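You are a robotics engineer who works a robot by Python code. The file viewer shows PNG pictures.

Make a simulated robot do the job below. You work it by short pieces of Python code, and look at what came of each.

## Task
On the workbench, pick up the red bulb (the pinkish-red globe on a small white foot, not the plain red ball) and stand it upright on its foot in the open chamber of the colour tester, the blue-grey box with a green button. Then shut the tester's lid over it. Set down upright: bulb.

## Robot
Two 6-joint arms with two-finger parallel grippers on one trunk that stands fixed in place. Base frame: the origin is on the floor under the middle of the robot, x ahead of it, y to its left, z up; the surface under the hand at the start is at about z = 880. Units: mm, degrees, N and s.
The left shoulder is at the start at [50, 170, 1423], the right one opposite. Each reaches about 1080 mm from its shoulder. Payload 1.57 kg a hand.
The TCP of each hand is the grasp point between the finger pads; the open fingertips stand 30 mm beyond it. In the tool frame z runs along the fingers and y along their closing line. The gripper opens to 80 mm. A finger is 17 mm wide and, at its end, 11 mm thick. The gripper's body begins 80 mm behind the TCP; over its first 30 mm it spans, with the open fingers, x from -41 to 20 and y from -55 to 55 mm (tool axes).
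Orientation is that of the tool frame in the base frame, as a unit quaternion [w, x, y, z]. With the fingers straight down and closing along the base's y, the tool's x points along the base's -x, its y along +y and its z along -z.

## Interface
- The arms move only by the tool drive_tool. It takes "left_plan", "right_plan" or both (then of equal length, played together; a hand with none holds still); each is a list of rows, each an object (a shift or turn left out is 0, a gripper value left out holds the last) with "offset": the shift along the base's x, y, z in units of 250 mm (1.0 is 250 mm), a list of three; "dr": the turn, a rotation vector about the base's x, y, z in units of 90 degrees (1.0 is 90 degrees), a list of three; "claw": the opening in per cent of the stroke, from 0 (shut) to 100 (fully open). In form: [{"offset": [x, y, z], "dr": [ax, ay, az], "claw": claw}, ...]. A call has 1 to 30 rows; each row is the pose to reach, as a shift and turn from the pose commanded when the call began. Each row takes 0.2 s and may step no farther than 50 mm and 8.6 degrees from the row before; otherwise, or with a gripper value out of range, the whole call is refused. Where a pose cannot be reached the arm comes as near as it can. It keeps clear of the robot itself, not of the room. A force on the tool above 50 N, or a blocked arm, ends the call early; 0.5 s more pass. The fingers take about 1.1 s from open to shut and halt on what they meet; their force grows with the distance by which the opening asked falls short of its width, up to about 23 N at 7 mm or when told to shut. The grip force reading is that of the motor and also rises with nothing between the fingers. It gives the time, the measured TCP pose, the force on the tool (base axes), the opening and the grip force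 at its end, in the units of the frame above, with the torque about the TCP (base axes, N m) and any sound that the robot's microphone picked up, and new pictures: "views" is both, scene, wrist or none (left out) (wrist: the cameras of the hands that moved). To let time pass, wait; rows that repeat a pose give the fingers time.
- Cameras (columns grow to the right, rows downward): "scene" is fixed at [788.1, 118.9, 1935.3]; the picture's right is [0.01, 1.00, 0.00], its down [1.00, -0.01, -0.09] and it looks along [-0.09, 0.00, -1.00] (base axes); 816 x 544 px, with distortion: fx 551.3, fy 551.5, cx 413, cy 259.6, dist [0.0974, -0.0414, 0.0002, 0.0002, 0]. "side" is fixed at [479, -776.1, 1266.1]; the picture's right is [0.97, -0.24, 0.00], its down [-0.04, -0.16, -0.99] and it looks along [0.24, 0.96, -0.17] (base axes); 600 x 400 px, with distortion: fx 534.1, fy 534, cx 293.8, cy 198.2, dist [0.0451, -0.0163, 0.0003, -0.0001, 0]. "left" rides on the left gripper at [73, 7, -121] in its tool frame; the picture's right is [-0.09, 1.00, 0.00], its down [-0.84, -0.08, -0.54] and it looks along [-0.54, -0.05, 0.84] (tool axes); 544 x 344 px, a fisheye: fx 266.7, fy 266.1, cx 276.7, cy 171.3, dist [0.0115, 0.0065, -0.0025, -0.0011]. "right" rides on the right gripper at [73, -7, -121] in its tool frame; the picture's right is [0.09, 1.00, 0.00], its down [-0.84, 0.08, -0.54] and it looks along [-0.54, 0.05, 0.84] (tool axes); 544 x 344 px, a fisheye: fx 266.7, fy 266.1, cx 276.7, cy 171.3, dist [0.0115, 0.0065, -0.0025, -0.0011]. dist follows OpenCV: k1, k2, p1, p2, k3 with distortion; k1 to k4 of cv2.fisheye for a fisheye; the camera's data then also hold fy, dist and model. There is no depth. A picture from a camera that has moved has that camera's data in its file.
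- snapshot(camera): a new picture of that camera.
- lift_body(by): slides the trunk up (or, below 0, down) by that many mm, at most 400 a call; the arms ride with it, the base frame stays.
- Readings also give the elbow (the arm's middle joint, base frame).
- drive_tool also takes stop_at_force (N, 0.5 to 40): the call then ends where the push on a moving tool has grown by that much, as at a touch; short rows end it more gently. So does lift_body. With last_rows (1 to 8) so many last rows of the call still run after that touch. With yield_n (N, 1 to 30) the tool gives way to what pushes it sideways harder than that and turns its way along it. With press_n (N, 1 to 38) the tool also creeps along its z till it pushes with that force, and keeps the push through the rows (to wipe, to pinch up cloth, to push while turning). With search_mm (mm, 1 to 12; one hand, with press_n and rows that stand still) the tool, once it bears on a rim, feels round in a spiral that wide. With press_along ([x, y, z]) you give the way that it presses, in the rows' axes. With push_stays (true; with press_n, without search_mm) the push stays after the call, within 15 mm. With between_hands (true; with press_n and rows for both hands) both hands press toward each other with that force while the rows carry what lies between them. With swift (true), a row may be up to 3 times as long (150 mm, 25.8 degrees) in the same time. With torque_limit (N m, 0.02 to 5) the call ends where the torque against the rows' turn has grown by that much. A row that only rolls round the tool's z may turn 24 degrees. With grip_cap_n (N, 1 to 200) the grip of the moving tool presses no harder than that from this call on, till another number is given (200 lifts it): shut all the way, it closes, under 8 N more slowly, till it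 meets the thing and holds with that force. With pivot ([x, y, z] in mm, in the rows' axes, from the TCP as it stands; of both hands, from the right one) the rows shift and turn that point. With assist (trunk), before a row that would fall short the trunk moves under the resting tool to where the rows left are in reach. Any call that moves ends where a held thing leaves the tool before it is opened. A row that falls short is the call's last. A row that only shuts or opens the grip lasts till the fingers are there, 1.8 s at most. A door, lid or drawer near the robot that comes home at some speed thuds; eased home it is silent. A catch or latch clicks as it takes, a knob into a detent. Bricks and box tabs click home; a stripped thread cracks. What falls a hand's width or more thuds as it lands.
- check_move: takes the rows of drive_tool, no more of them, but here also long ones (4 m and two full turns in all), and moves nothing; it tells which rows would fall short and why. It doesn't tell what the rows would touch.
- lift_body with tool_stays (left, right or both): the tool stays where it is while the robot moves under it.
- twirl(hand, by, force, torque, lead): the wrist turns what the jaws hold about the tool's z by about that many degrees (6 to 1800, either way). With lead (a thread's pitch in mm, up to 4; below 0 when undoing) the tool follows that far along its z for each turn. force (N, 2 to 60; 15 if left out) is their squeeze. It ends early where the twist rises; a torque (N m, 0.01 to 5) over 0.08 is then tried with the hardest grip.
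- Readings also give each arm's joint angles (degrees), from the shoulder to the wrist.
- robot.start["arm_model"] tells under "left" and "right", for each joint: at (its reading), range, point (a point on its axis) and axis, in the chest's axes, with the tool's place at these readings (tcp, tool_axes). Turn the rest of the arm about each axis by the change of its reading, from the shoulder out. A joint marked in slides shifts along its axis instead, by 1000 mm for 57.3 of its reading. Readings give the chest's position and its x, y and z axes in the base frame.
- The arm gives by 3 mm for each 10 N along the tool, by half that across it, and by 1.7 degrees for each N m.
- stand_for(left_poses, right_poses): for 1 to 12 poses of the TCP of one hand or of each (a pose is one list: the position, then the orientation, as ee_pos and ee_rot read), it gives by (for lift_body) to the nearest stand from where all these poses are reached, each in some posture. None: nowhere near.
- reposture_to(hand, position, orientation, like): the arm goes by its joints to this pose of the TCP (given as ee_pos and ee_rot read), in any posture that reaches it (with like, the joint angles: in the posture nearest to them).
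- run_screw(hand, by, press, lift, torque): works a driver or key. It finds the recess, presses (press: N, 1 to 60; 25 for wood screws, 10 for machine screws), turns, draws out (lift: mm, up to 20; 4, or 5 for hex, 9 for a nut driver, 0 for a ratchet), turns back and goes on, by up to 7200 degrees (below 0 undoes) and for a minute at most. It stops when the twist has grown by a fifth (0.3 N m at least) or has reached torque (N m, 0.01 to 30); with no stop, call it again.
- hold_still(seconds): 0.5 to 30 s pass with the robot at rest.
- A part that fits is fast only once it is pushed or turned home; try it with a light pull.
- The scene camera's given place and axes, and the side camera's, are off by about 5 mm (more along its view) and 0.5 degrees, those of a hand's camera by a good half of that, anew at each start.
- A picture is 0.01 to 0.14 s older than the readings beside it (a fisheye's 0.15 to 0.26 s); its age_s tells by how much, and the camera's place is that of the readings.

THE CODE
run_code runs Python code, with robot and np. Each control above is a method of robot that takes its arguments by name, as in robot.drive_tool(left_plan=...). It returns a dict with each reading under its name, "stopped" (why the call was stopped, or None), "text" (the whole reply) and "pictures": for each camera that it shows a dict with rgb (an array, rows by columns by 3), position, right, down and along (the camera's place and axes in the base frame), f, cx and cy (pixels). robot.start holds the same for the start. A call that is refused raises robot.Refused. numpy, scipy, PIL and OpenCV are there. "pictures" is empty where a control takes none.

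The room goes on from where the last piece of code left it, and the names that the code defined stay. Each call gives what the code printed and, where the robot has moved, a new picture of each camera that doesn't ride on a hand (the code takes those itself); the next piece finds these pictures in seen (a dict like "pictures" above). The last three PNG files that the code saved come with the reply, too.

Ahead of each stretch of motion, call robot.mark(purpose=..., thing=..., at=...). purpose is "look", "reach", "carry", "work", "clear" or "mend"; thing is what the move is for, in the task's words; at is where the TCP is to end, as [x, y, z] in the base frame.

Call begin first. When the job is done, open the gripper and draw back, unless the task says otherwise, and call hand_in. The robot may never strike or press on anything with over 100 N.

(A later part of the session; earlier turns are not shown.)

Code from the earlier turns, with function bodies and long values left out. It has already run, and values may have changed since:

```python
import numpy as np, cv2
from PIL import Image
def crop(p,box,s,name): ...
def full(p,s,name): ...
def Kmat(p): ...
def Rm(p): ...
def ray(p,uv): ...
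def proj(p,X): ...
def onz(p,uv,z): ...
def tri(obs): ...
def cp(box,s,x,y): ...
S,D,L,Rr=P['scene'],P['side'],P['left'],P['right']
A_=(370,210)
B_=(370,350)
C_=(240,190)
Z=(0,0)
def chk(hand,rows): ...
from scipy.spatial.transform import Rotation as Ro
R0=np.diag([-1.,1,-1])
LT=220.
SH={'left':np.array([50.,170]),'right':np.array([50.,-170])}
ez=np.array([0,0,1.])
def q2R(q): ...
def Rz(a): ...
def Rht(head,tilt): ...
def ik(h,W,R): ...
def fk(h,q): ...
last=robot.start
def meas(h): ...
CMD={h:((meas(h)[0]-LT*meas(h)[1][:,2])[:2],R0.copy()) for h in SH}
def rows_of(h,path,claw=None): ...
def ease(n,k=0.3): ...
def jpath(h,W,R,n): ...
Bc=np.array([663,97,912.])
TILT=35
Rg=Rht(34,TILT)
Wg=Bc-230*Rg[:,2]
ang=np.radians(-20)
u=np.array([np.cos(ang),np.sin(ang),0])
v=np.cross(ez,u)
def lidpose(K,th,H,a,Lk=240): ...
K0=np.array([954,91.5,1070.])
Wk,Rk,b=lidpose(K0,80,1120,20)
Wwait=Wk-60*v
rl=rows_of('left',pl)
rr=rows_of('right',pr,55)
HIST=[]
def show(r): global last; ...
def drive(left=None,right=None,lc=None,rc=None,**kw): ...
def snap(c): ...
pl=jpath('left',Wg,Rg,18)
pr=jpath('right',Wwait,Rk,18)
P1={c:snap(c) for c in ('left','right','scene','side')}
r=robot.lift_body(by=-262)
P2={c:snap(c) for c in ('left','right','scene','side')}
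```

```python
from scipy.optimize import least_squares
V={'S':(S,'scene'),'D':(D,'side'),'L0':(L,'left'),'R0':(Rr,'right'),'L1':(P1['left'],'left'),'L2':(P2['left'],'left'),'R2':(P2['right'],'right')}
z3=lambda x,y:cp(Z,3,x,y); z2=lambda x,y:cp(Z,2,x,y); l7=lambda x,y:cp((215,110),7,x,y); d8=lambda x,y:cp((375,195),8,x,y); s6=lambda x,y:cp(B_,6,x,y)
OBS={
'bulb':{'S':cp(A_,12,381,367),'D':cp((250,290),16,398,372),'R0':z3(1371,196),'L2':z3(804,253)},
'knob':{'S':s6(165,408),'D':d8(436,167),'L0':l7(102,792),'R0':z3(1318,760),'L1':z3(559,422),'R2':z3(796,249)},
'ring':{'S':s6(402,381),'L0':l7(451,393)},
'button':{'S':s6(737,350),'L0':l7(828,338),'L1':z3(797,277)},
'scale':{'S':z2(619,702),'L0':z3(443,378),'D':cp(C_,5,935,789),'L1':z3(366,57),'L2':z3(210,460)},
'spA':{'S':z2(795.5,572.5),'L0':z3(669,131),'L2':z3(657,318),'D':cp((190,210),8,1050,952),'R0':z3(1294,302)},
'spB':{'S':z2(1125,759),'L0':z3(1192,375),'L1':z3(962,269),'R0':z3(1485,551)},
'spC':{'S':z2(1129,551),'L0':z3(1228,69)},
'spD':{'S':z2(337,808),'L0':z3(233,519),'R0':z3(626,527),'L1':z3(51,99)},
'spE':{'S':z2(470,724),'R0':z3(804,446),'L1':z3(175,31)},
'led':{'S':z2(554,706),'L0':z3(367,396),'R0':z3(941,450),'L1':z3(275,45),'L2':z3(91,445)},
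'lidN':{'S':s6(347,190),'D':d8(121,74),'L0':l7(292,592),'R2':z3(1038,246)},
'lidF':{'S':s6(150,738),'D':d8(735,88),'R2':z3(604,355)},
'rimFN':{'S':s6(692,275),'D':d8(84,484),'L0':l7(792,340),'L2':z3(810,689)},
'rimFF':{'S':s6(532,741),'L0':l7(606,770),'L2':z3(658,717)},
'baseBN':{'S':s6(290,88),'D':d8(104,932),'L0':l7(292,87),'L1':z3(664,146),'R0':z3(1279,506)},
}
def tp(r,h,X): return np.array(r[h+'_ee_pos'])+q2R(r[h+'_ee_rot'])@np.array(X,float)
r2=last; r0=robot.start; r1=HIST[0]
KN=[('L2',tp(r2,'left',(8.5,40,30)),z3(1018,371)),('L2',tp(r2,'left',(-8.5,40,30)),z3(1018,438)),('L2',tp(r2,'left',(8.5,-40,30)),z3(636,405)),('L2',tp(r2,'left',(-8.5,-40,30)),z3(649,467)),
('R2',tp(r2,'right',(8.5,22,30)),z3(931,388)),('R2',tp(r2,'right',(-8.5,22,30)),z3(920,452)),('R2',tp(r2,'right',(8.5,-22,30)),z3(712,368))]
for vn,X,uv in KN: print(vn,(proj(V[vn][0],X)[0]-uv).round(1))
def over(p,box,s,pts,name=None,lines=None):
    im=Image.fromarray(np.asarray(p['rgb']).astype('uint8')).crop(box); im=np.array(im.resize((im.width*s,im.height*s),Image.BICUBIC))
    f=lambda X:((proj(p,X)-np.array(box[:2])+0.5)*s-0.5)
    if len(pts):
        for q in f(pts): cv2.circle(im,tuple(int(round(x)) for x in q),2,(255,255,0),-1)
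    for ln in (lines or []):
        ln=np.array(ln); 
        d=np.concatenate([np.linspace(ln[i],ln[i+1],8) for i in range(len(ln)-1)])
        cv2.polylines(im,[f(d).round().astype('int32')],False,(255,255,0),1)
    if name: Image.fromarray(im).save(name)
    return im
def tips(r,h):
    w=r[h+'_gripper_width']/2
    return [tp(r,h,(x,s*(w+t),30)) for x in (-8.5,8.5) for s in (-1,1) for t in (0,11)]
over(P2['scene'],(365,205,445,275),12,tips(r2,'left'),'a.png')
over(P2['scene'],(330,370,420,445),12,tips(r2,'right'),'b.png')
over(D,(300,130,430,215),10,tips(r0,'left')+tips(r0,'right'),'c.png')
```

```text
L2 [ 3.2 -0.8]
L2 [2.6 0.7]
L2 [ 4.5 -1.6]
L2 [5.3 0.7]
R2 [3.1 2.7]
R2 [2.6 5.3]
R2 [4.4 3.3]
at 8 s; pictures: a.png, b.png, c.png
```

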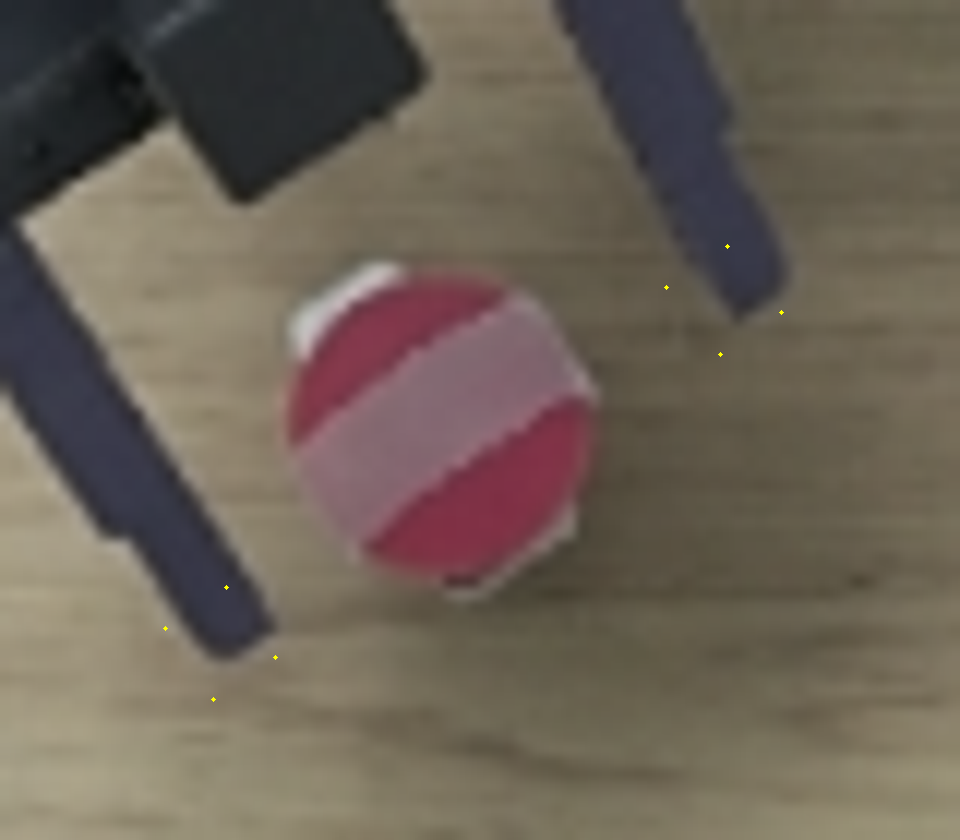

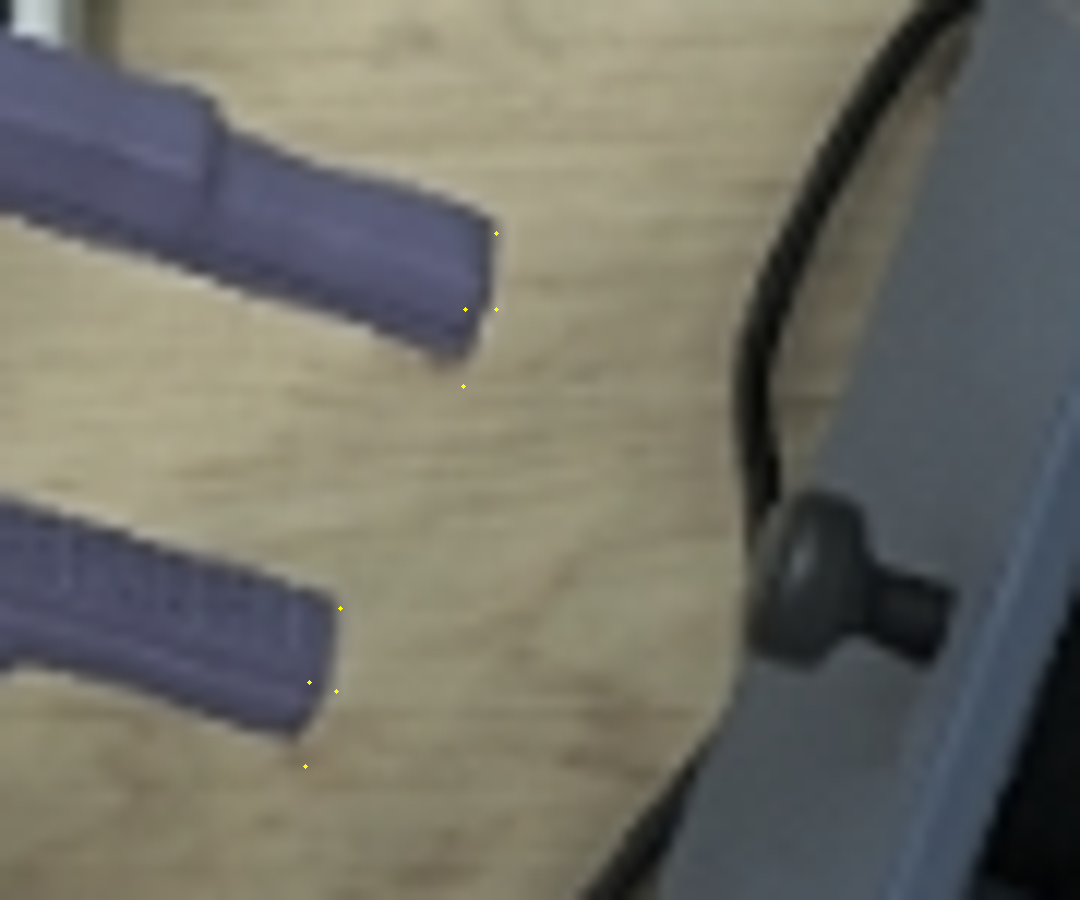

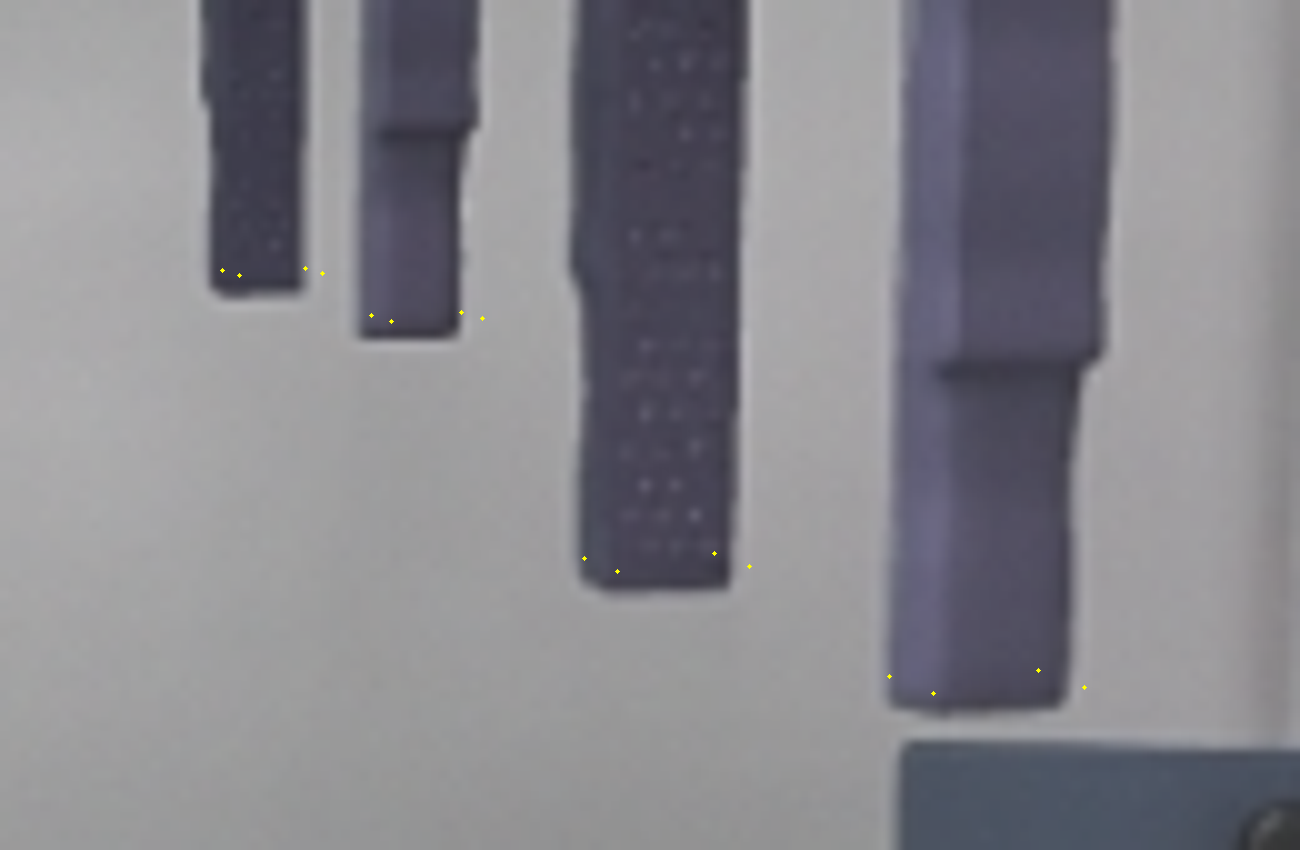

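```python
def tc(r,h,s): return tp(r,h,(0,s*(r[h+'_gripper_width']/2+5.5),30))
def addk(vn,X,d): KN.append((vn,X,proj(V[vn][0],X)[0]+np.array(d)))
addk('S',tc(r2,'left',-1),(3/12,-32/12)); addk('S',tc(r2,'left',1),(14/12,-30/12))
addk('S',tc(r2,'right',1),(-2/12,-18/12)); addk('S',tc(r2,'right',-1),(-3/12,-19/12))
addk('D',tc(r0,'left',1),(-1.5,2.3)); addk('D',tc(r0,'left',-1),(-1.7,2.1)); addk('D',tc(r0,'right',1),(-1.0,2.3)); addk('D',tc(r0,'right',-1),(-.8,2.2))
CN=['scene','side','left','right']
def corr(p,c):
    R=Rm(p); q=dict(p); q['position']=np.array(p['position'])+R.T@c[:3]
    R2=Ro.from_rotvec(c[3:],degrees=True).as_matrix()@R; q['right'],q['down'],q['along']=R2; return q
def BA(verbose=True):
    global CAL,PT
    names=list(OBS); X0=np.array([tri([(V[k][0],uv) for k,uv in OBS[n].items()])[0] for n in names])
    def res(x,det=False):
        c=dict(zip(CN,x[:24].reshape(4,6))); X=x[24:].reshape(-1,3); VV={k:corr(p,c[n]) for k,(p,n) in V.items()}; o=[]
        for n,Xi in zip(names,X):
            e={k:(proj(VV[k],Xi)[0]-uv) for k,uv in OBS[n].items()}
            if det: print(n,Xi.round(1),{k:tuple(float(t) for t in a.round(1)) for k,a in e.items()})
            for a in e.values(): o+=list(a/0.5)
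        for k,Xi,uv in KN:
            a=proj(VV[k],Xi)[0]-uv; o+=list(a/(0.6 if k in 'SD' else 1.5))
            if det: print(k,a.round(1),end='; ')
        for n in CN:
            s=1 if n in('scene','side') else .6
            o+=list(c[n][:3]/(4*s))+list(c[n][3:]/(.4*s))
        zs=np.array([Xi[2] for n,Xi in zip(names,X) if n.startswith('sp')]); o+=list((zs-zs.mean())/.3)
        return np.array(o)
    s=least_squares(res,np.r_[np.zeros(24),X0.ravel()],loss='soft_l1',x_scale='jac')
    if verbose: res(s.x,True)
    CAL=dict(zip(CN,s.x[:24].reshape(4,6))); PT=dict(zip(names,s.x[24:].reshape(-1,3))); print({k:a.round(2) for k,a in CAL.items()})
BA()
def C(p,n): return corr(p,CAL[n])
p,R=meas('left'); print('bulb rel TCP',PT['bulb']-p,'want',10*R[:,2])
```

```text
bulb [666.4  95.9 915.3] {'S': (-0.1, 0.2), 'D': (-0.0, -0.5), 'R0': (0.1, 0.3), 'L2': (0.0, -0.2)}
knob [ 955.6   94.1 1074.3] {'S': (0.1, 0.5), 'D': (0.0, 0.2), 'L0': (-1.0, 0.6), 'R0': (0.3, -0.4), 'L1': (0.4, -0.3), 'R2': (0.1, -0.0)}
ring [981.1 160.  899.7] {'S': (-0.0, -0.0), 'L0': (0.0, 0.0)}
button [971.  261.2 903.2] {'S': (0.1, -0.0), 'L0': (0.2, -0.2), 'L1': (-1.2, 0.1)}
scale [868.4 -72.9 904.1] {'S': (-0.1, -0.0), 'L0': (-0.7, 0.4), 'D': (-0.2, 0.3), 'L1': (-0.1, -0.3), 'L2': (1.0, 0.2)}
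spA [749.6  87.4 880.2] {'S': (-0.3, -0.0), 'L0': (-1.7, -0.2), 'L2': (0.5, 0.1), 'D': (0.3, 0.1), 'R0': (0.2, 0.4)}
spB [922.6 393.3 880.3] {'S': (-0.3, 0.0), 'L0': (0.3, 0.2), 'L1': (0.1, -0.4), 'R0': (0.1, -0.0)}
spC [729.8 403.8 880.3] {'S': (0.2, 0.0), 'L0': (-0.2, -0.0)}
spD [ 963.2 -331.7  880.3] {'S': (-0.0, -0.1), 'L0': (0.0, 0.4), 'R0': (0.1, 0.1), 'L1': (-0.0, -0.4)}
spE [ 889.6 -214.7  880.3] {'S': (-0.1, 0.2), 'R0': (0.0, 0.1), 'L1': (0.1, -0.6)}
led [ 871.3 -132.3  904.3] {'S': (-0.3, -0.1), 'L0': (-0.4, 0.2), 'R0': (0.2, 0.2), 'L1': (-0.2, -0.2), 'L2': (0.8, -0.1)}
lidN [ 899.2  140.4 1090.1] {'S': (0.5, -0.2), 'D': (0.3, 0.2), 'L0': (-0.2, 0.5), 'R2': (0.2, -0.1)}
lidF [1028.7   91.6 1090.3] {'S': (0.4, -0.4), 'D': (-0.3, 0.0), 'R2': (-0.6, 0.2)}
rimFN [938.9 241.  960.9] {'S': (0.1, -0.7), 'D': (0.3, 0.2), 'L0': (-0.4, 1.2), 'L2': (0.8, -0.1)}
rimFF [1066.9  193.   960.7] {'S': (-0.3, -0.1), 'L0': (-0.1, 0.6), 'L2': (1.4, -0.3)}
baseBN [895.4 127.3 886.6] {'S': (0.5, -0.0), 'D': (0.2, -1.1), 'L0': (-0.3, 0.5), 'L1': (0.4, -0.5), 'R0': (-0.9, -0.7)}
L2 [-2.2 -1.4]; L2 [-2.4 -0.2]; L2 [ 1.2 -1.5]; L2 [2.1 0.3]; R2 [-1.3 -1.3]; R2 [-1.6  0.9]; R2 [ 1.4 -0.8]; S [0.6 0.6]; S [0.1 0.5]; S [-0.4 -0. ]; S [-0.5  0.1]; D [-0.6 -0.2]; D [-0.3  0. ]; D [-0.2 -0.1]; D [0.  0.1]; {'scene': array([3.22, 0.74, 5.37, 0.15, 0.29, 0.36]), 'side': array([-2.85, -0.03,  1.74, -0.22, -0.39,  0.1 ]), 'left': array([ 3.26,  0.28, -2.69,  0.11,  0.16, -0.25]), 'right': array([ 1.49,  1.65, -3.23,  0.48, -0.31,  0.18])}
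bulb rel TCP [  7.05992472   2.02713919 -62.9615323 ] want [ 4.75878919  3.22498507 -8.18250553]
at 8 s; pictures: none, as the robot has not moved
```

```python
robot.mark(purpose='reach',thing='red bulb',at=[661.,92.5,923.5])
r=robot.lift_body(by=-54); show(r)
P3={c:snap(c) for c in ('left','right','scene','side')}; r3=r
p,R=meas('left'); print('bulb in tool',R.T@(PT['bulb']-p))
full(P3['left'],3,'a.png'); crop(P3['scene'],(365,205,445,275),10,'b.png'); full(P3['right'],3,'c.png')
```

```text
t: 9.6
left_ee_pos: [657.1, 94.1, 924.7]
left_ee_rot: [0.288, -0.278, 0.912, 0.089]
left_ft_force: [0.3, 0.2, -0.5]
left_moment: [-0.01, 0.0, 0.04]
left_gripper_width: 80.1
left_finger_force: 0.3
left_joint angles: [-16.3, 0.0, 3.0, 4.1, -28.5, -68.5, 55.8]
left_elbow: [455.7, 51.3, 1105.5]
right_ee_pos: [927.6, 18.4, 1060.7]
right_ee_rot: [0.442, -0.333, 0.7, 0.451]
right_ft_force: [0.0, 0.6, 0.1]
right_moment: [-0.02, 0.03, 0.0]
right_gripper_width: 44.1
right_finger_force: 0.0
right_joint angles: [1.1, 0.0, 10.6, 12.7, 77.7, -72.3, -66.1]
right_elbow: [754.9, -183.9, 1107.3]
trunk travel left (down, up): [-612.0, 358.0]
chest position: [0.9, -0.5, 1104.9]
chest axes: [[1.0, 0.0, -0.0007], [0.0, 1.0, 0.0001], [0.0007, -0.0001, 1.0]]
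bulb in tool [-1.74357537 -3.67563199 12.65593161]
at 10 s; pictures: scene, side, a.png, b.png, c.png
```

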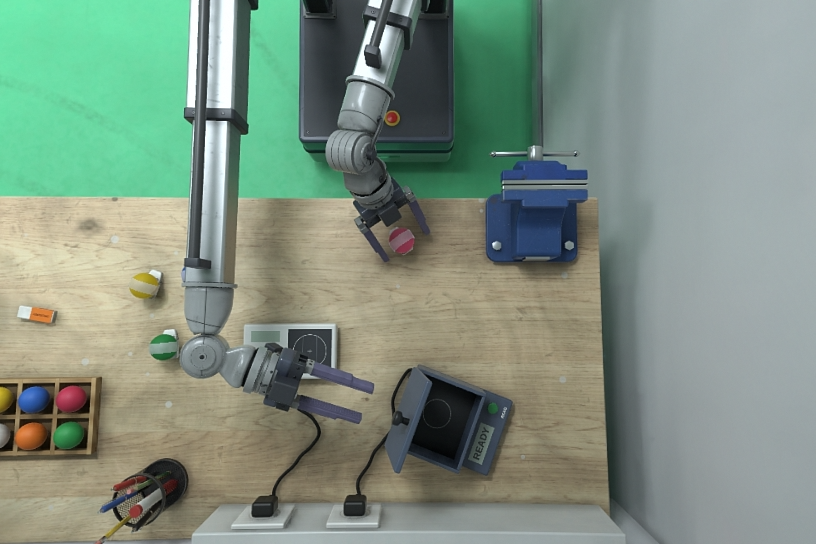

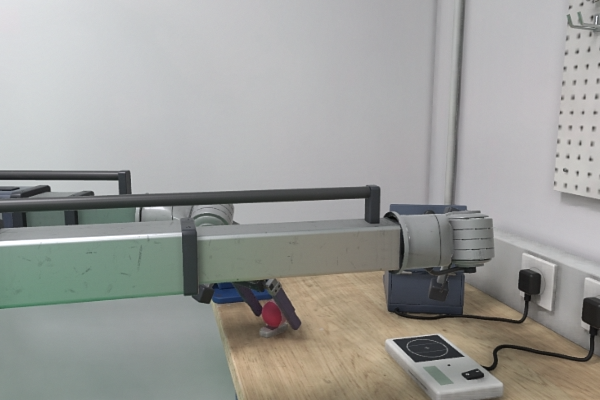

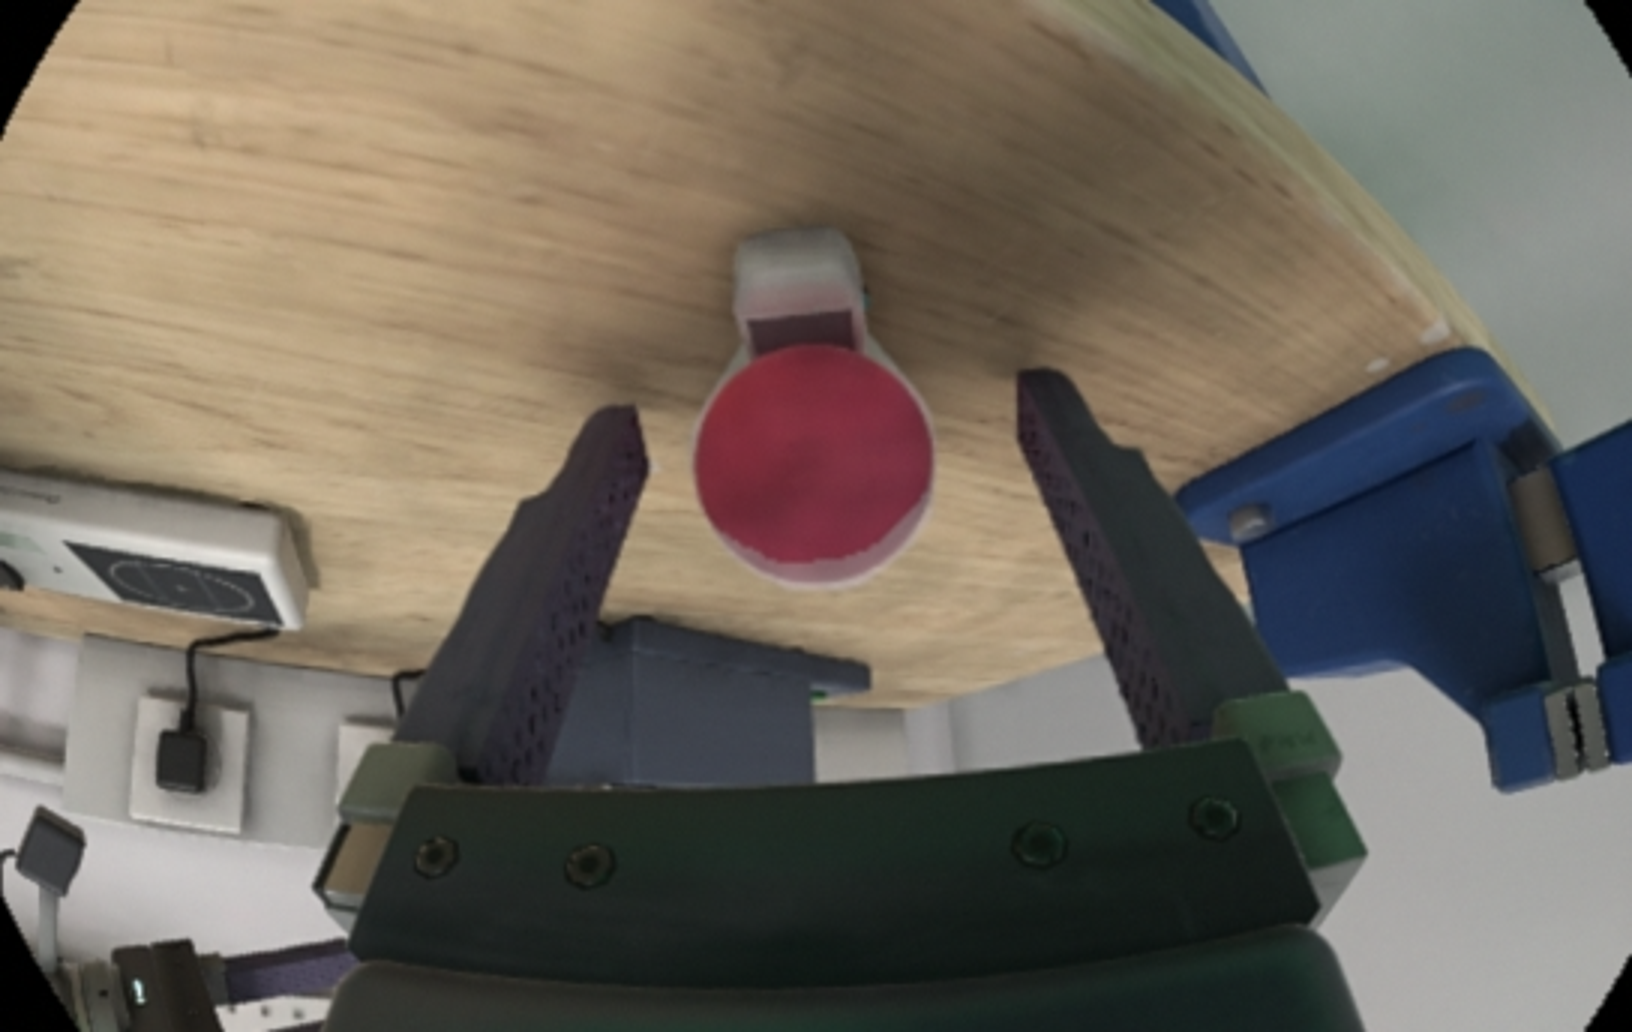

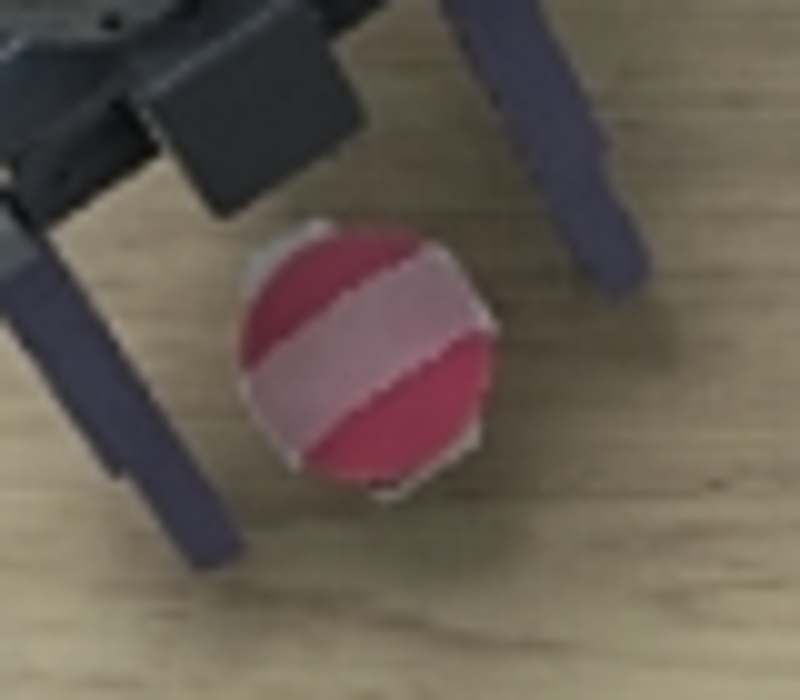

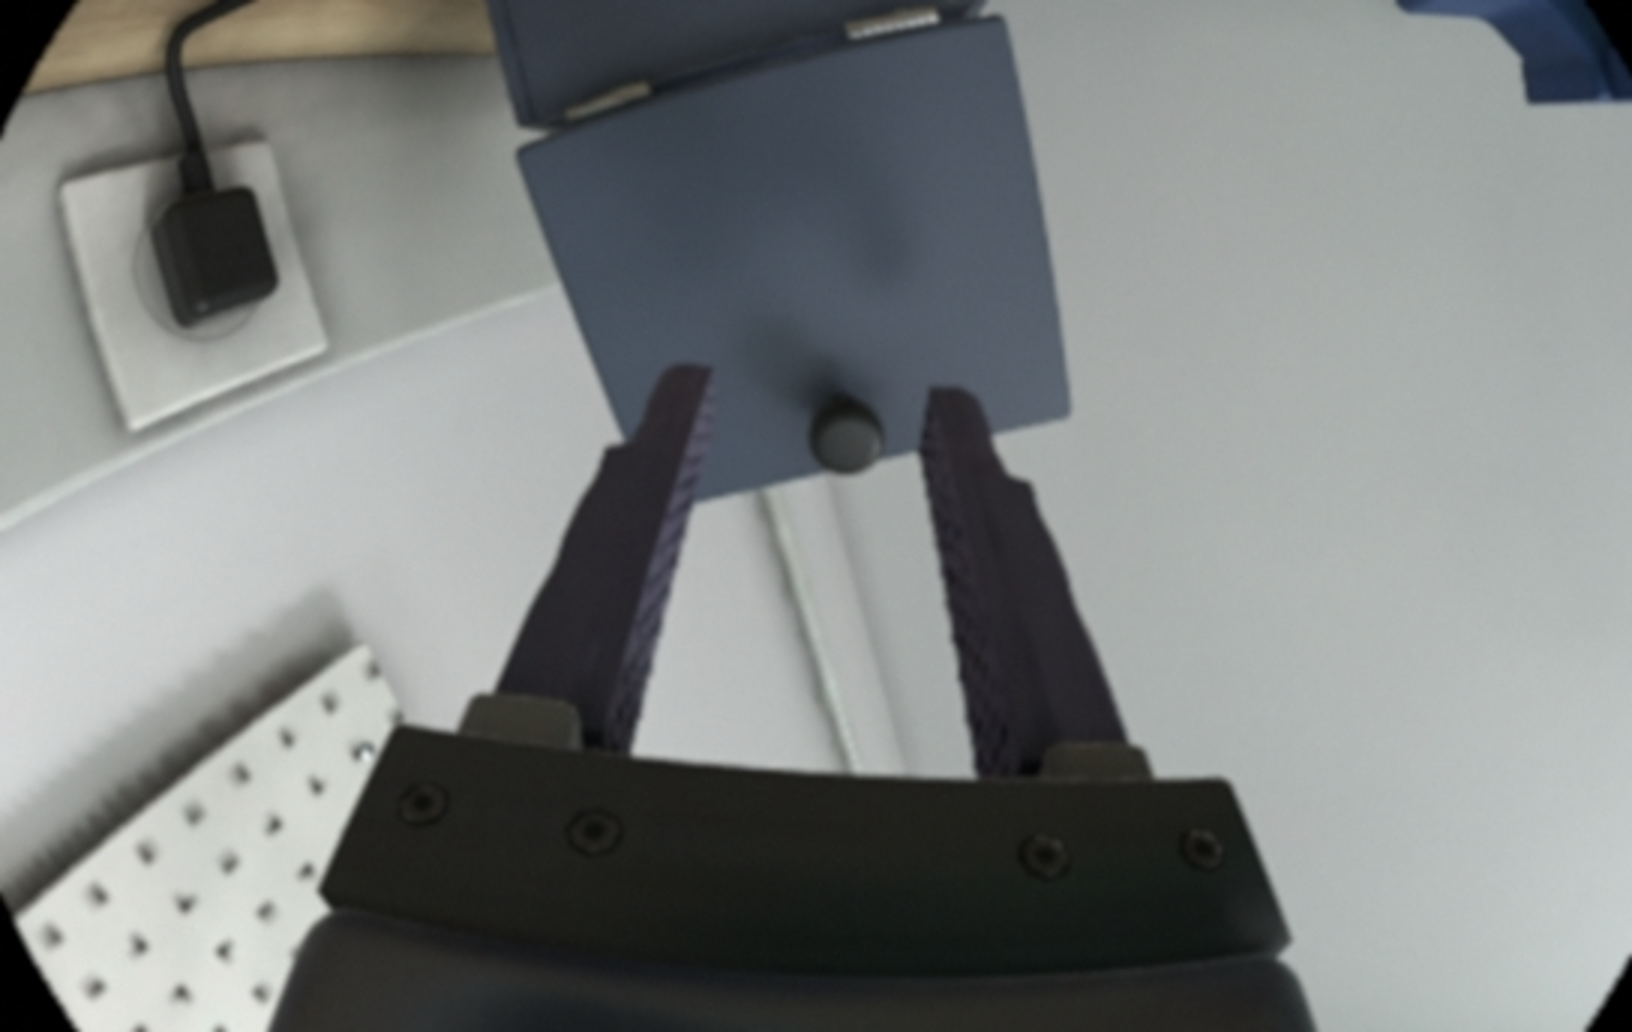

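```python
W,R=CMD['left']; d=-3.5*R[:2,1]+2*np.array([np.cos(np.radians(34)),np.sin(np.radians(34))])
r=drive([(W+d,R)]*3,lc=[75,68,0],grip_cap_n=10)
P4={c:snap(c) for c in ('left','scene')}; r4=r
p,R=meas('left'); print('bulb in tool',R.T@(PT['bulb']-p))
full(P4['left'],3,'a.png'); crop(P4['scene'],(365,205,445,275),10,'b.png')
```

```text
left 3 rows; max step 4.0 0
t: 12.0
left_ee_pos: [661.1, 92.4, 924.5]
left_ee_rot: [0.288, -0.278, 0.912, 0.09]
left_ft_force: [-0.4, 0.3, 2.4]
left_mean force: [-0.2, 0.01, 0.27]
left_moment: [-0.02, 0.01, -0.03]
left_gripper_width: 45.9
left_finger_force: 8.1
left_joint angles: [-16.4, 0.0, 3.1, 4.2, -28.5, -68.6, 55.8]
left_elbow: [461.3, 50.4, 1103.5]
right_ee_pos: [927.5, 18.4, 1060.7]
right_ee_rot: [0.442, -0.332, 0.702, 0.45]
right_ft_force: [0.3, -0.4, 0.1]
right_mean force: [0.19, 0.02, -0.07]
right_moment: [0.0, 0.03, 0.0]
right_gripper_width: 44.1
right_finger_force: 0.0
right_joint angles: [1.1, 0.0, 10.6, 12.7, 77.6, -72.3, -66.1]
right_elbow: [754.7, -179.9, 1105.8]
left joints allow a turn about the tool's z of: [220.0, -110.0]
trunk travel left (down, up): [-612.0, 358.0]
chest position: [0.8, -0.5, 1104.9]
chest axes: [[1.0, 0.0, -0.0006], [0.0, 1.0, 0.0002], [0.0006, -0.0002, 1.0]]
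stopped: None
bulb in tool [ 0.09070378 -0.05169998 11.13688884]
at 12 s; pictures: scene, side, a.png, b.png
```

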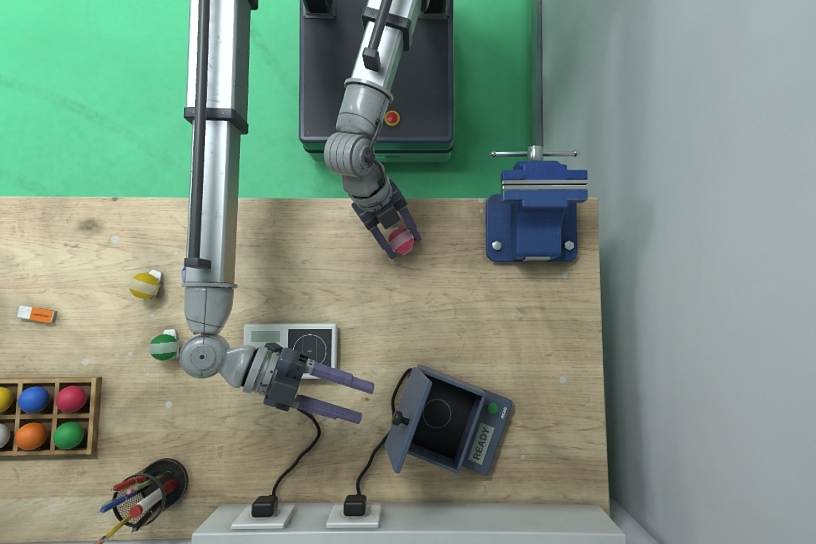

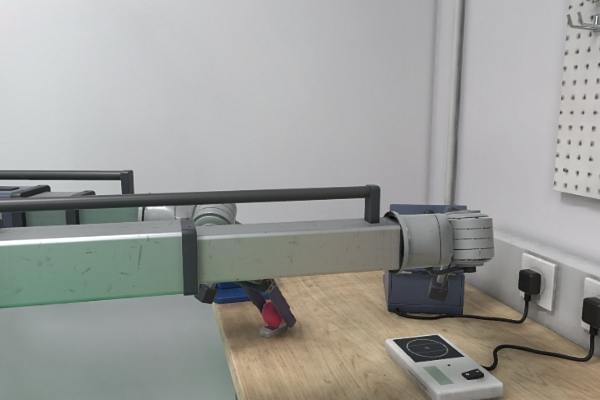

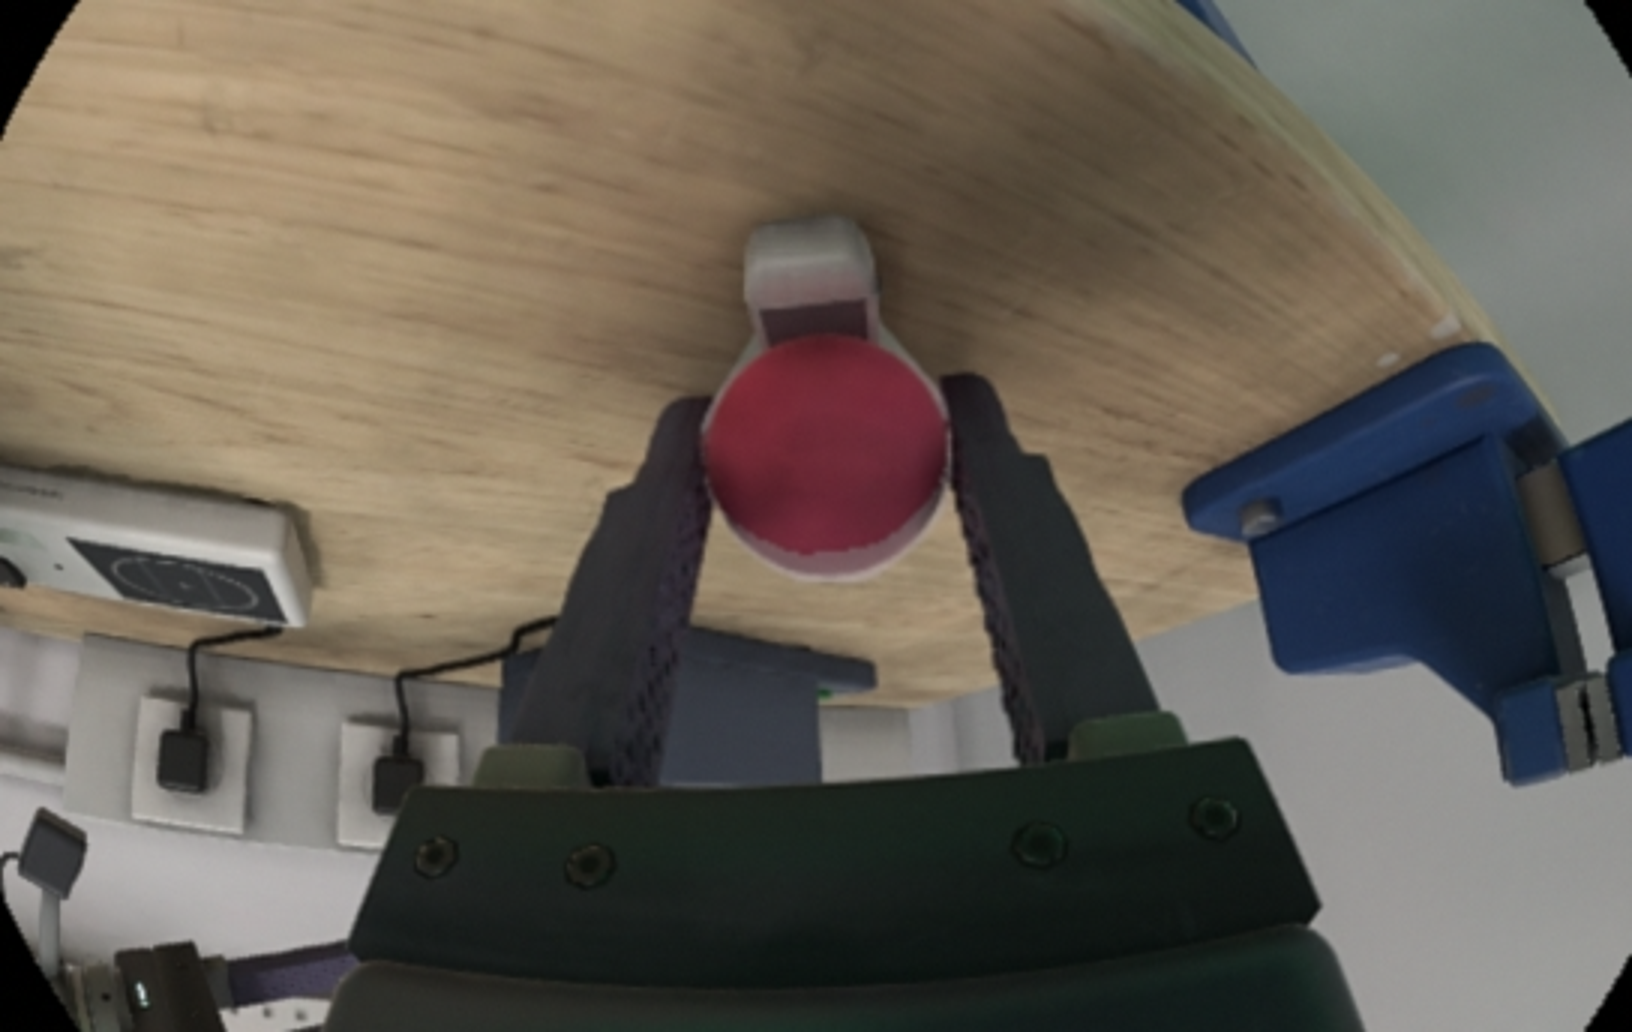

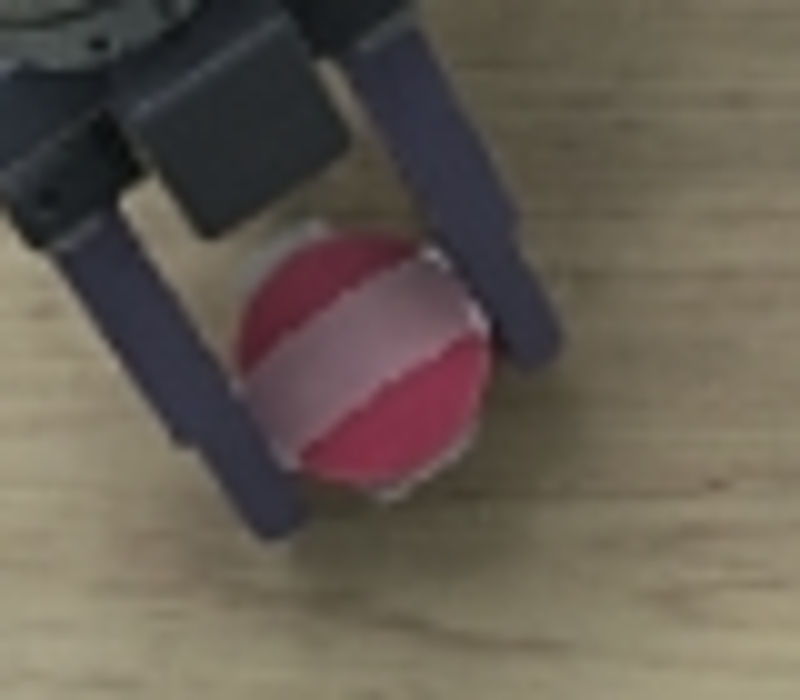

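```python
V['R3']=(P3['right'],'right'); V['L3']=(P3['left'],'left')
OBS['knob']['R3']=z3(847,436); OBS['lidN']['R3']=z3(1072,416); OBS['bulb']['L3']=z3(815,466)
OBS['lidBN']={'R3':z3(1002,15),'D':d8(114,598),'L0':l7(222,228),'S':s6(256,106)}
OBS['lidBF']={'R3':z3(517,152),'D':d8(729,621),'S':s6(90,572)}
OBS['hN']={'R3':z3(893,23),'D':d8(241,619)}
OBS['hF']={'R3':z3(608,101),'D':d8(592,631)}
OBS['hN']['L2']=z3(594,677); OBS['hN']['R0']=z3(1294,596)
BA()
ang=np.radians(-20.6); u=np.array([np.cos(ang),np.sin(ang),0]); v=np.cross(ez,u)
T0=np.r_[PT['ring'][:2],0]; TM=np.stack([u,v,ez],1)
tf=lambda X:(np.array(X)-T0)@TM; ft=lambda X:np.array(X)@TM.T+T0
for k in ('knob','lidN','lidF','lidBN','lidBF','hN','hF','rimFN','rimFF','baseBN','ring','button'): print(k,tf(PT[k]).round(1))
def boxpts(x,y,z,st=4):
    g=np.stack(np.meshgrid(*[np.linspace(a,b,max(2,int((b-a)/st)+1)) for a,b in (x,y,z)],indexing='ij'),-1)
    m=np.ones(g.shape[:3],bool); m[1:-1,1:-1,1:-1]=False; return g[m]
def handpts(w):
    o=[boxpts((-20,20),(-47,47),(-115,-78)),boxpts((-41,-20),(-18,18),(-115,-78)),boxpts((55,95),(-22,22),(-150,-112))]
    for s in (-1,1):
        o+=[boxpts((-8.5,8.5),sorted((s*w/2,s*(w/2+11))),(-5,30)),boxpts((-10,10),sorted((s*w/2,s*(w/2+15))),(-80,-5))]
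    a=np.linspace(0,6.28,40); o.append(np.array([(40*np.cos(t),40*np.sin(t),z) for t in a for z in np.arange(-260,-112,5)]))
    return np.concatenate(o)
def dbox(X,lo,hi):
    d=np.maximum(np.array(lo)-X,X-np.array(hi)); return (np.linalg.norm(np.maximum(d,0),axis=1)+np.minimum(d.max(1),0)).min()
HG=np.array([0,-62,961.])
def clear(X,th=80):
    Y=tf(X); t=np.radians(th); e=np.array([0,np.cos(t),np.sin(t)]); n=np.array([0,-np.sin(t),np.cos(t)])
    Zl=np.stack([Y[:,0],(Y-HG)@e,(Y-HG)@n],1)
    walls=min(dbox(Y,(-69,-61,880),(-63,61,961)),dbox(Y,(63,-61,880),(69,61,961)),dbox(Y,(-69,-61,880),(69,-55,961)),dbox(Y,(-69,55,880),(69,61,961)))
    return round(float(dbox(Zl,(-70,0,0),(70,130,8))),1),round(float(walls),1)
p,R=meas('left'); B0=p+11*R[:,2]; B1=ft([0,2,B0[2]]); LIFT=105; HP=-55
Bm=B1-150*u+25*v
Wc,Rc=CMD['left']; off=Wc-(B0-231*Rc[:,2])[:2]; print('off',off)
carry=[]
for s in ease(20):
    B=(1-s)**2*B0+2*s*(1-s)*Bm+s*s*B1; Rs=Rht(34+(HP-34)*s,TILT); Ws=B-231*Rs[:,2]
    carry.append((Ws[:2]+off,Rs)); X=handpts(46)@Rs.T+B-11*Rs[:,2]+LIFT*ez
    print(B[:2].round(),ik('left',Ws,Rs).round(),clear(X))
for dz in (80,60,40,17): print(dz,clear(handpts(46)@Rs.T+B-11*Rs[:,2]+dz*ez),clear(handpts(62)@Rs.T+B-11*Rs[:,2]+dz*ez))
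print(robot.check_move(left_plan=rows_of('left',carry))['text'])
```

```text
bulb [666.   95.8 916.6] {'S': (-0.2, -0.0), 'D': (-0.3, -0.8), 'R0': (0.3, 0.2), 'L2': (1.0, 0.6), 'L3': (-3.7, -2.0)}
knob [ 955.4   93.4 1074.5] {'S': (-0.1, 0.4), 'D': (0.1, 0.2), 'L0': (-0.9, 0.6), 'R0': (0.3, -0.5), 'L1': (0.4, -0.3), 'R2': (0.3, 0.8), 'R3': (-0.1, -1.1)}
ring [980.7 159.4 900.4] {'S': (-0.1, -0.0), 'L0': (0.1, 0.0)}
button [970.8 260.5 903.7] {'S': (0.1, -0.0), 'L0': (0.2, -0.2), 'L1': (-1.2, 0.1)}
scale [868.  -73.2 904.5] {'S': (-0.1, -0.0), 'L0': (-0.6, 0.3), 'D': (-0.1, 0.5), 'L1': (-0.1, -0.3), 'L2': (1.1, 0.4)}
spA [749.4  87.1 880.6] {'S': (-0.4, -0.0), 'L0': (-1.6, -0.3), 'L2': (0.8, 0.1), 'D': (0.4, 0.2), 'R0': (0.1, 0.4)}
spB [922.7 392.6 880.7] {'S': (-0.3, 0.1), 'L0': (0.4, 0.2), 'L1': (0.1, -0.4), 'R0': (0.0, -0.1)}
spC [730.  403.2 880.7] {'S': (0.1, 0.1), 'L0': (-0.1, -0.1)}
spD [ 962.4 -332.   880.6] {'S': (0.0, -0.1), 'L0': (-0.0, 0.3), 'R0': (0.1, 0.2), 'L1': (-0.2, -0.4)}
spE [ 888.9 -214.9  880.7] {'S': (-0.1, 0.2), 'R0': (0.1, 0.2), 'L1': (0.0, -0.7)}
led [ 870.9 -132.6  904.4] {'S': (-0.3, -0.1), 'L0': (-0.3, 0.1), 'R0': (0.2, 0.2), 'L1': (-0.2, -0.3), 'L2': (0.8, -0.1)}
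lidN [ 898.8  139.8 1090.3] {'S': (0.3, -0.3), 'D': (0.3, 0.2), 'L0': (-0.2, 0.3), 'R2': (0.5, 0.5), 'R3': (-0.3, -1.5)}
lidF [1028.5   91.4 1089.9] {'S': (0.6, -0.4), 'D': (-0.2, 0.3), 'R2': (-0.4, 0.4)}
rimFN [938.6 240.4 961.2] {'S': (0.0, -0.8), 'D': (0.4, 0.3), 'L0': (-0.3, 1.1), 'L2': (1.1, 0.0)}
rimFF [1066.8  192.2  960.8] {'S': (-0.3, -0.1), 'L0': (-0.1, 0.6), 'L2': (1.5, -0.2)}
baseBN [895.  126.8 887.3] {'S': (0.4, -0.1), 'D': (0.3, -1.2), 'L0': (-0.2, 0.4), 'L1': (0.4, -0.5), 'R0': (-0.8, -0.7)}
lidBN [891.3 117.7 970.6] {'R3': (-0.0, 0.0), 'D': (0.5, -0.0), 'L0': (-0.4, -0.1), 'S': (1.0, -0.2)}
lidBF [1019.3   68.9  971.3] {'R3': (-0.1, -0.2), 'D': (-0.5, -0.4), 'S': (-0.1, 0.2)}
hN [919.1 110.7 966. ] {'R3': (-0.0, -0.5), 'D': (-0.1, -0.2), 'L2': (0.0, 0.5), 'R0': (-0.1, 0.3)}
hF [992.3  79.9 966.6] {'R3': (0.0, 0.0), 'D': (0.0, 0.0)}
L2 [-1.3 -1.6]; L2 [-1.5 -0.4]; L2 [ 2.1 -1.7]; L2 [3.  0.2]; R2 [-1.2 -0.8]; R2 [-1.5  1.3]; R2 [ 1.7 -0.1]; S [0.6 0.7]; S [0.1 0.6]; S [-0.2  0.1]; S [-0.3  0.3]; D [-0.7 -0.1]; D [-0.3  0.1]; D [-0.2 -0.1]; D [0.  0.1]; {'scene': array([3.73, 1.1 , 5.58, 0.12, 0.33, 0.29]), 'side': array([-2.62,  0.15,  2.67, -0.25, -0.39,  0.06]), 'left': array([ 2.66,  0.38, -2.66,  0.11,  0.18, -0.3 ]), 'right': array([ 1.42,  1.43, -3.69,  0.46, -0.28,  0.1 ])}
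knob [-5.0000e-01 -7.0600e+01  1.0745e+03]
lidN [ -69.8  -47.1 1090.3]
lidF [  68.7  -46.8 1089.9]
lidBN [-69.  -70.4 970.6]
lidBF [ 67.9 -71.1 971.3]
hN [-40.5 -67.2 966. ]
hF [ 38.8 -70.3 966.6]
rimFN [-67.9  61.  961.2]
rimFF [ 69.   61.1 960.8]
baseBN [-68.7 -60.7 887.3]
ring [  0.    0.  900.4]
button [-44.9  91.2 903.7]
off [ 0.76315111 -0.42941701]
[669.  98.] [-16. 528.  28. -22.  55.] (196.2, 204.2)
[675. 103.] [-15. 531.  27. -23.  53.] (189.5, 197.6)
[686. 110.] [-13. 535.  25. -25.  48.] (178.6, 187.0)
[701. 121.] [-11. 542.  23. -27.  42.] (163.8, 172.6)
[720. 133.] [ -9. 552.  19. -30.  35.] (145.7, 155.2)
[743. 147.] [ -6. 567.  14. -32.  25.] (124.9, 135.4)
[767. 159.] [ -3. 587.   8. -34.  14.] (103.7, 115.8)
[791. 169.] [ -1. 608.   2. -35.   3.] (84.1, 98.2)
[814. 177.] [  2. 632.  -4. -35.  -7.] (66.0, 82.9)
[837. 183.] [  3. 658.  -9. -34. -17.] (49.5, 70.2)
[859. 187.] [  5. 684. -14. -32. -26.] (33.5, 59.7)
[881. 188.] [  6. 712. -19. -30. -34.] (20.0, 48.7)
[902. 187.] [  6. 741. -22. -28. -42.] (15.0, 39.4)
[923. 184.] [  7. 771. -25. -25. -48.] (14.7, 39.1)
[941. 179.] [  7. 798. -28. -22. -54.] (17.4, 40.4)
[956. 174.] [  7. 821. -29. -20. -59.] (18.9, 44.5)
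[967. 169.] [  7. 838. -30. -18. -62.] (18.8, 45.5)
[975. 165.] [  7. 851. -31. -17. -64.] (17.9, 46.5)
[980. 162.] [  7. 859. -32. -16. -66.] (17.2, 47.3)
[981. 161.] [  7. 861. -32. -16. -66.] (17.0, 47.3)
80 (21.3, 29.6) (14.8, 24.5)
60 (24.8, 19.2) (18.3, 12.8)
40 (30.0, 11.7) (23.9, 5.6)
17 (34.4, 3.6) (28.3, -1.5)
left 20 rows; max step 27.5 6.4
every row is in reach
at 12 s; pictures: scene, side
```

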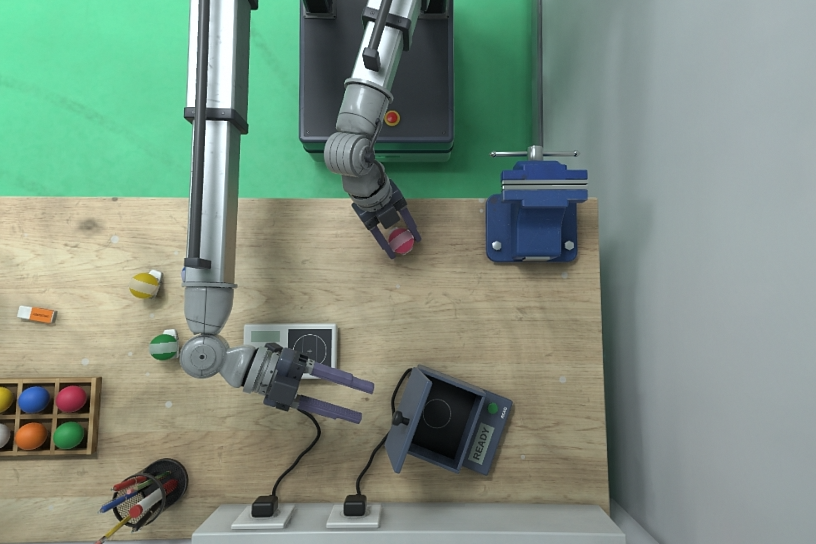

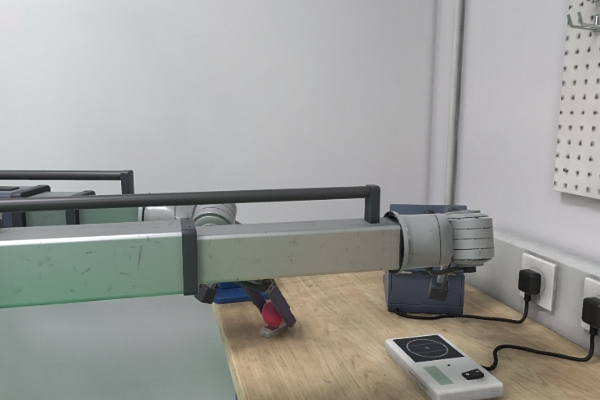

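```python
for hp in (-30,-35,-40,-45,-50):
  for dv in (-4,-2,0,2):
    Rs=Rht(hp,TILT); B=ft([0,dv,B0[2]]); f=lambda w,dz:clear(handpts(w)@Rs.T+B-11*Rs[:,2]+dz*ez)
    print(hp,dv,'high',f(46,100),'mid',f(46,60),'low',f(46,17),'open',f(58,17))
```

```text
-30 -4 high (-1.5, 38.0) mid (-1.8, 15.0) low (5.5, 13.7) open (5.5, 7.8)
-30 -2 high (-0.5, 38.9) mid (0.2, 17.0) low (7.4, 14.2) open (7.4, 8.4)
-30 0 high (1.5, 39.9) mid (2.2, 18.9) low (9.4, 12.3) open (9.4, 6.4)
-30 2 high (3.3, 39.6) mid (4.1, 19.3) low (11.4, 10.3) open (11.4, 4.4)
-35 -4 high (2.4, 38.1) mid (3.5, 14.2) low (11.0, 13.6) open (11.0, 7.8)
-35 -2 high (4.1, 39.0) mid (5.5, 16.1) low (13.0, 12.0) open (13.0, 6.5)
-35 0 high (6.0, 40.1) mid (7.5, 18.0) low (14.9, 10.1) open (14.9, 4.5)
-35 2 high (8.0, 40.0) mid (9.5, 19.8) low (16.9, 8.2) open (16.9, 2.5)
-40 -4 high (7.1, 38.4) mid (7.6, 13.5) low (15.1, 12.2) open (15.1, 6.8)
-40 -2 high (8.8, 39.3) mid (9.6, 15.5) low (17.1, 10.2) open (17.1, 5.0)
-40 0 high (10.6, 40.3) mid (11.6, 17.4) low (19.0, 8.3) open (19.0, 3.0)
-40 2 high (12.5, 40.7) mid (13.5, 19.4) low (21.0, 6.5) open (21.0, 1.0)
-45 -4 high (10.7, 38.7) mid (11.9, 13.2) low (19.4, 10.7) open (19.4, 5.6)
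-45 -2 high (12.7, 39.7) mid (13.9, 15.1) low (21.3, 8.8) open (21.3, 3.8)
-45 0 high (14.6, 40.8) mid (15.8, 17.1) low (23.3, 6.9) open (23.3, 1.8)
-45 2 high (16.6, 41.5) mid (17.8, 19.0) low (25.3, 5.1) open (25.3, -0.2)
-50 -4 high (11.7, 39.2) mid (16.4, 13.2) low (23.8, 9.6) open (22.2, 4.8)
-50 -2 high (13.7, 40.3) mid (18.4, 15.1) low (25.8, 7.7) open (24.1, 3.1)
-50 0 high (15.6, 41.4) mid (20.3, 17.0) low (27.8, 5.8) open (26.0, 1.1)
-50 2 high (17.6, 42.4) mid (22.3, 19.0) low (29.8, 4.2) open (27.9, -0.6)
at 12 s; pictures: none, as the robot has not moved
```

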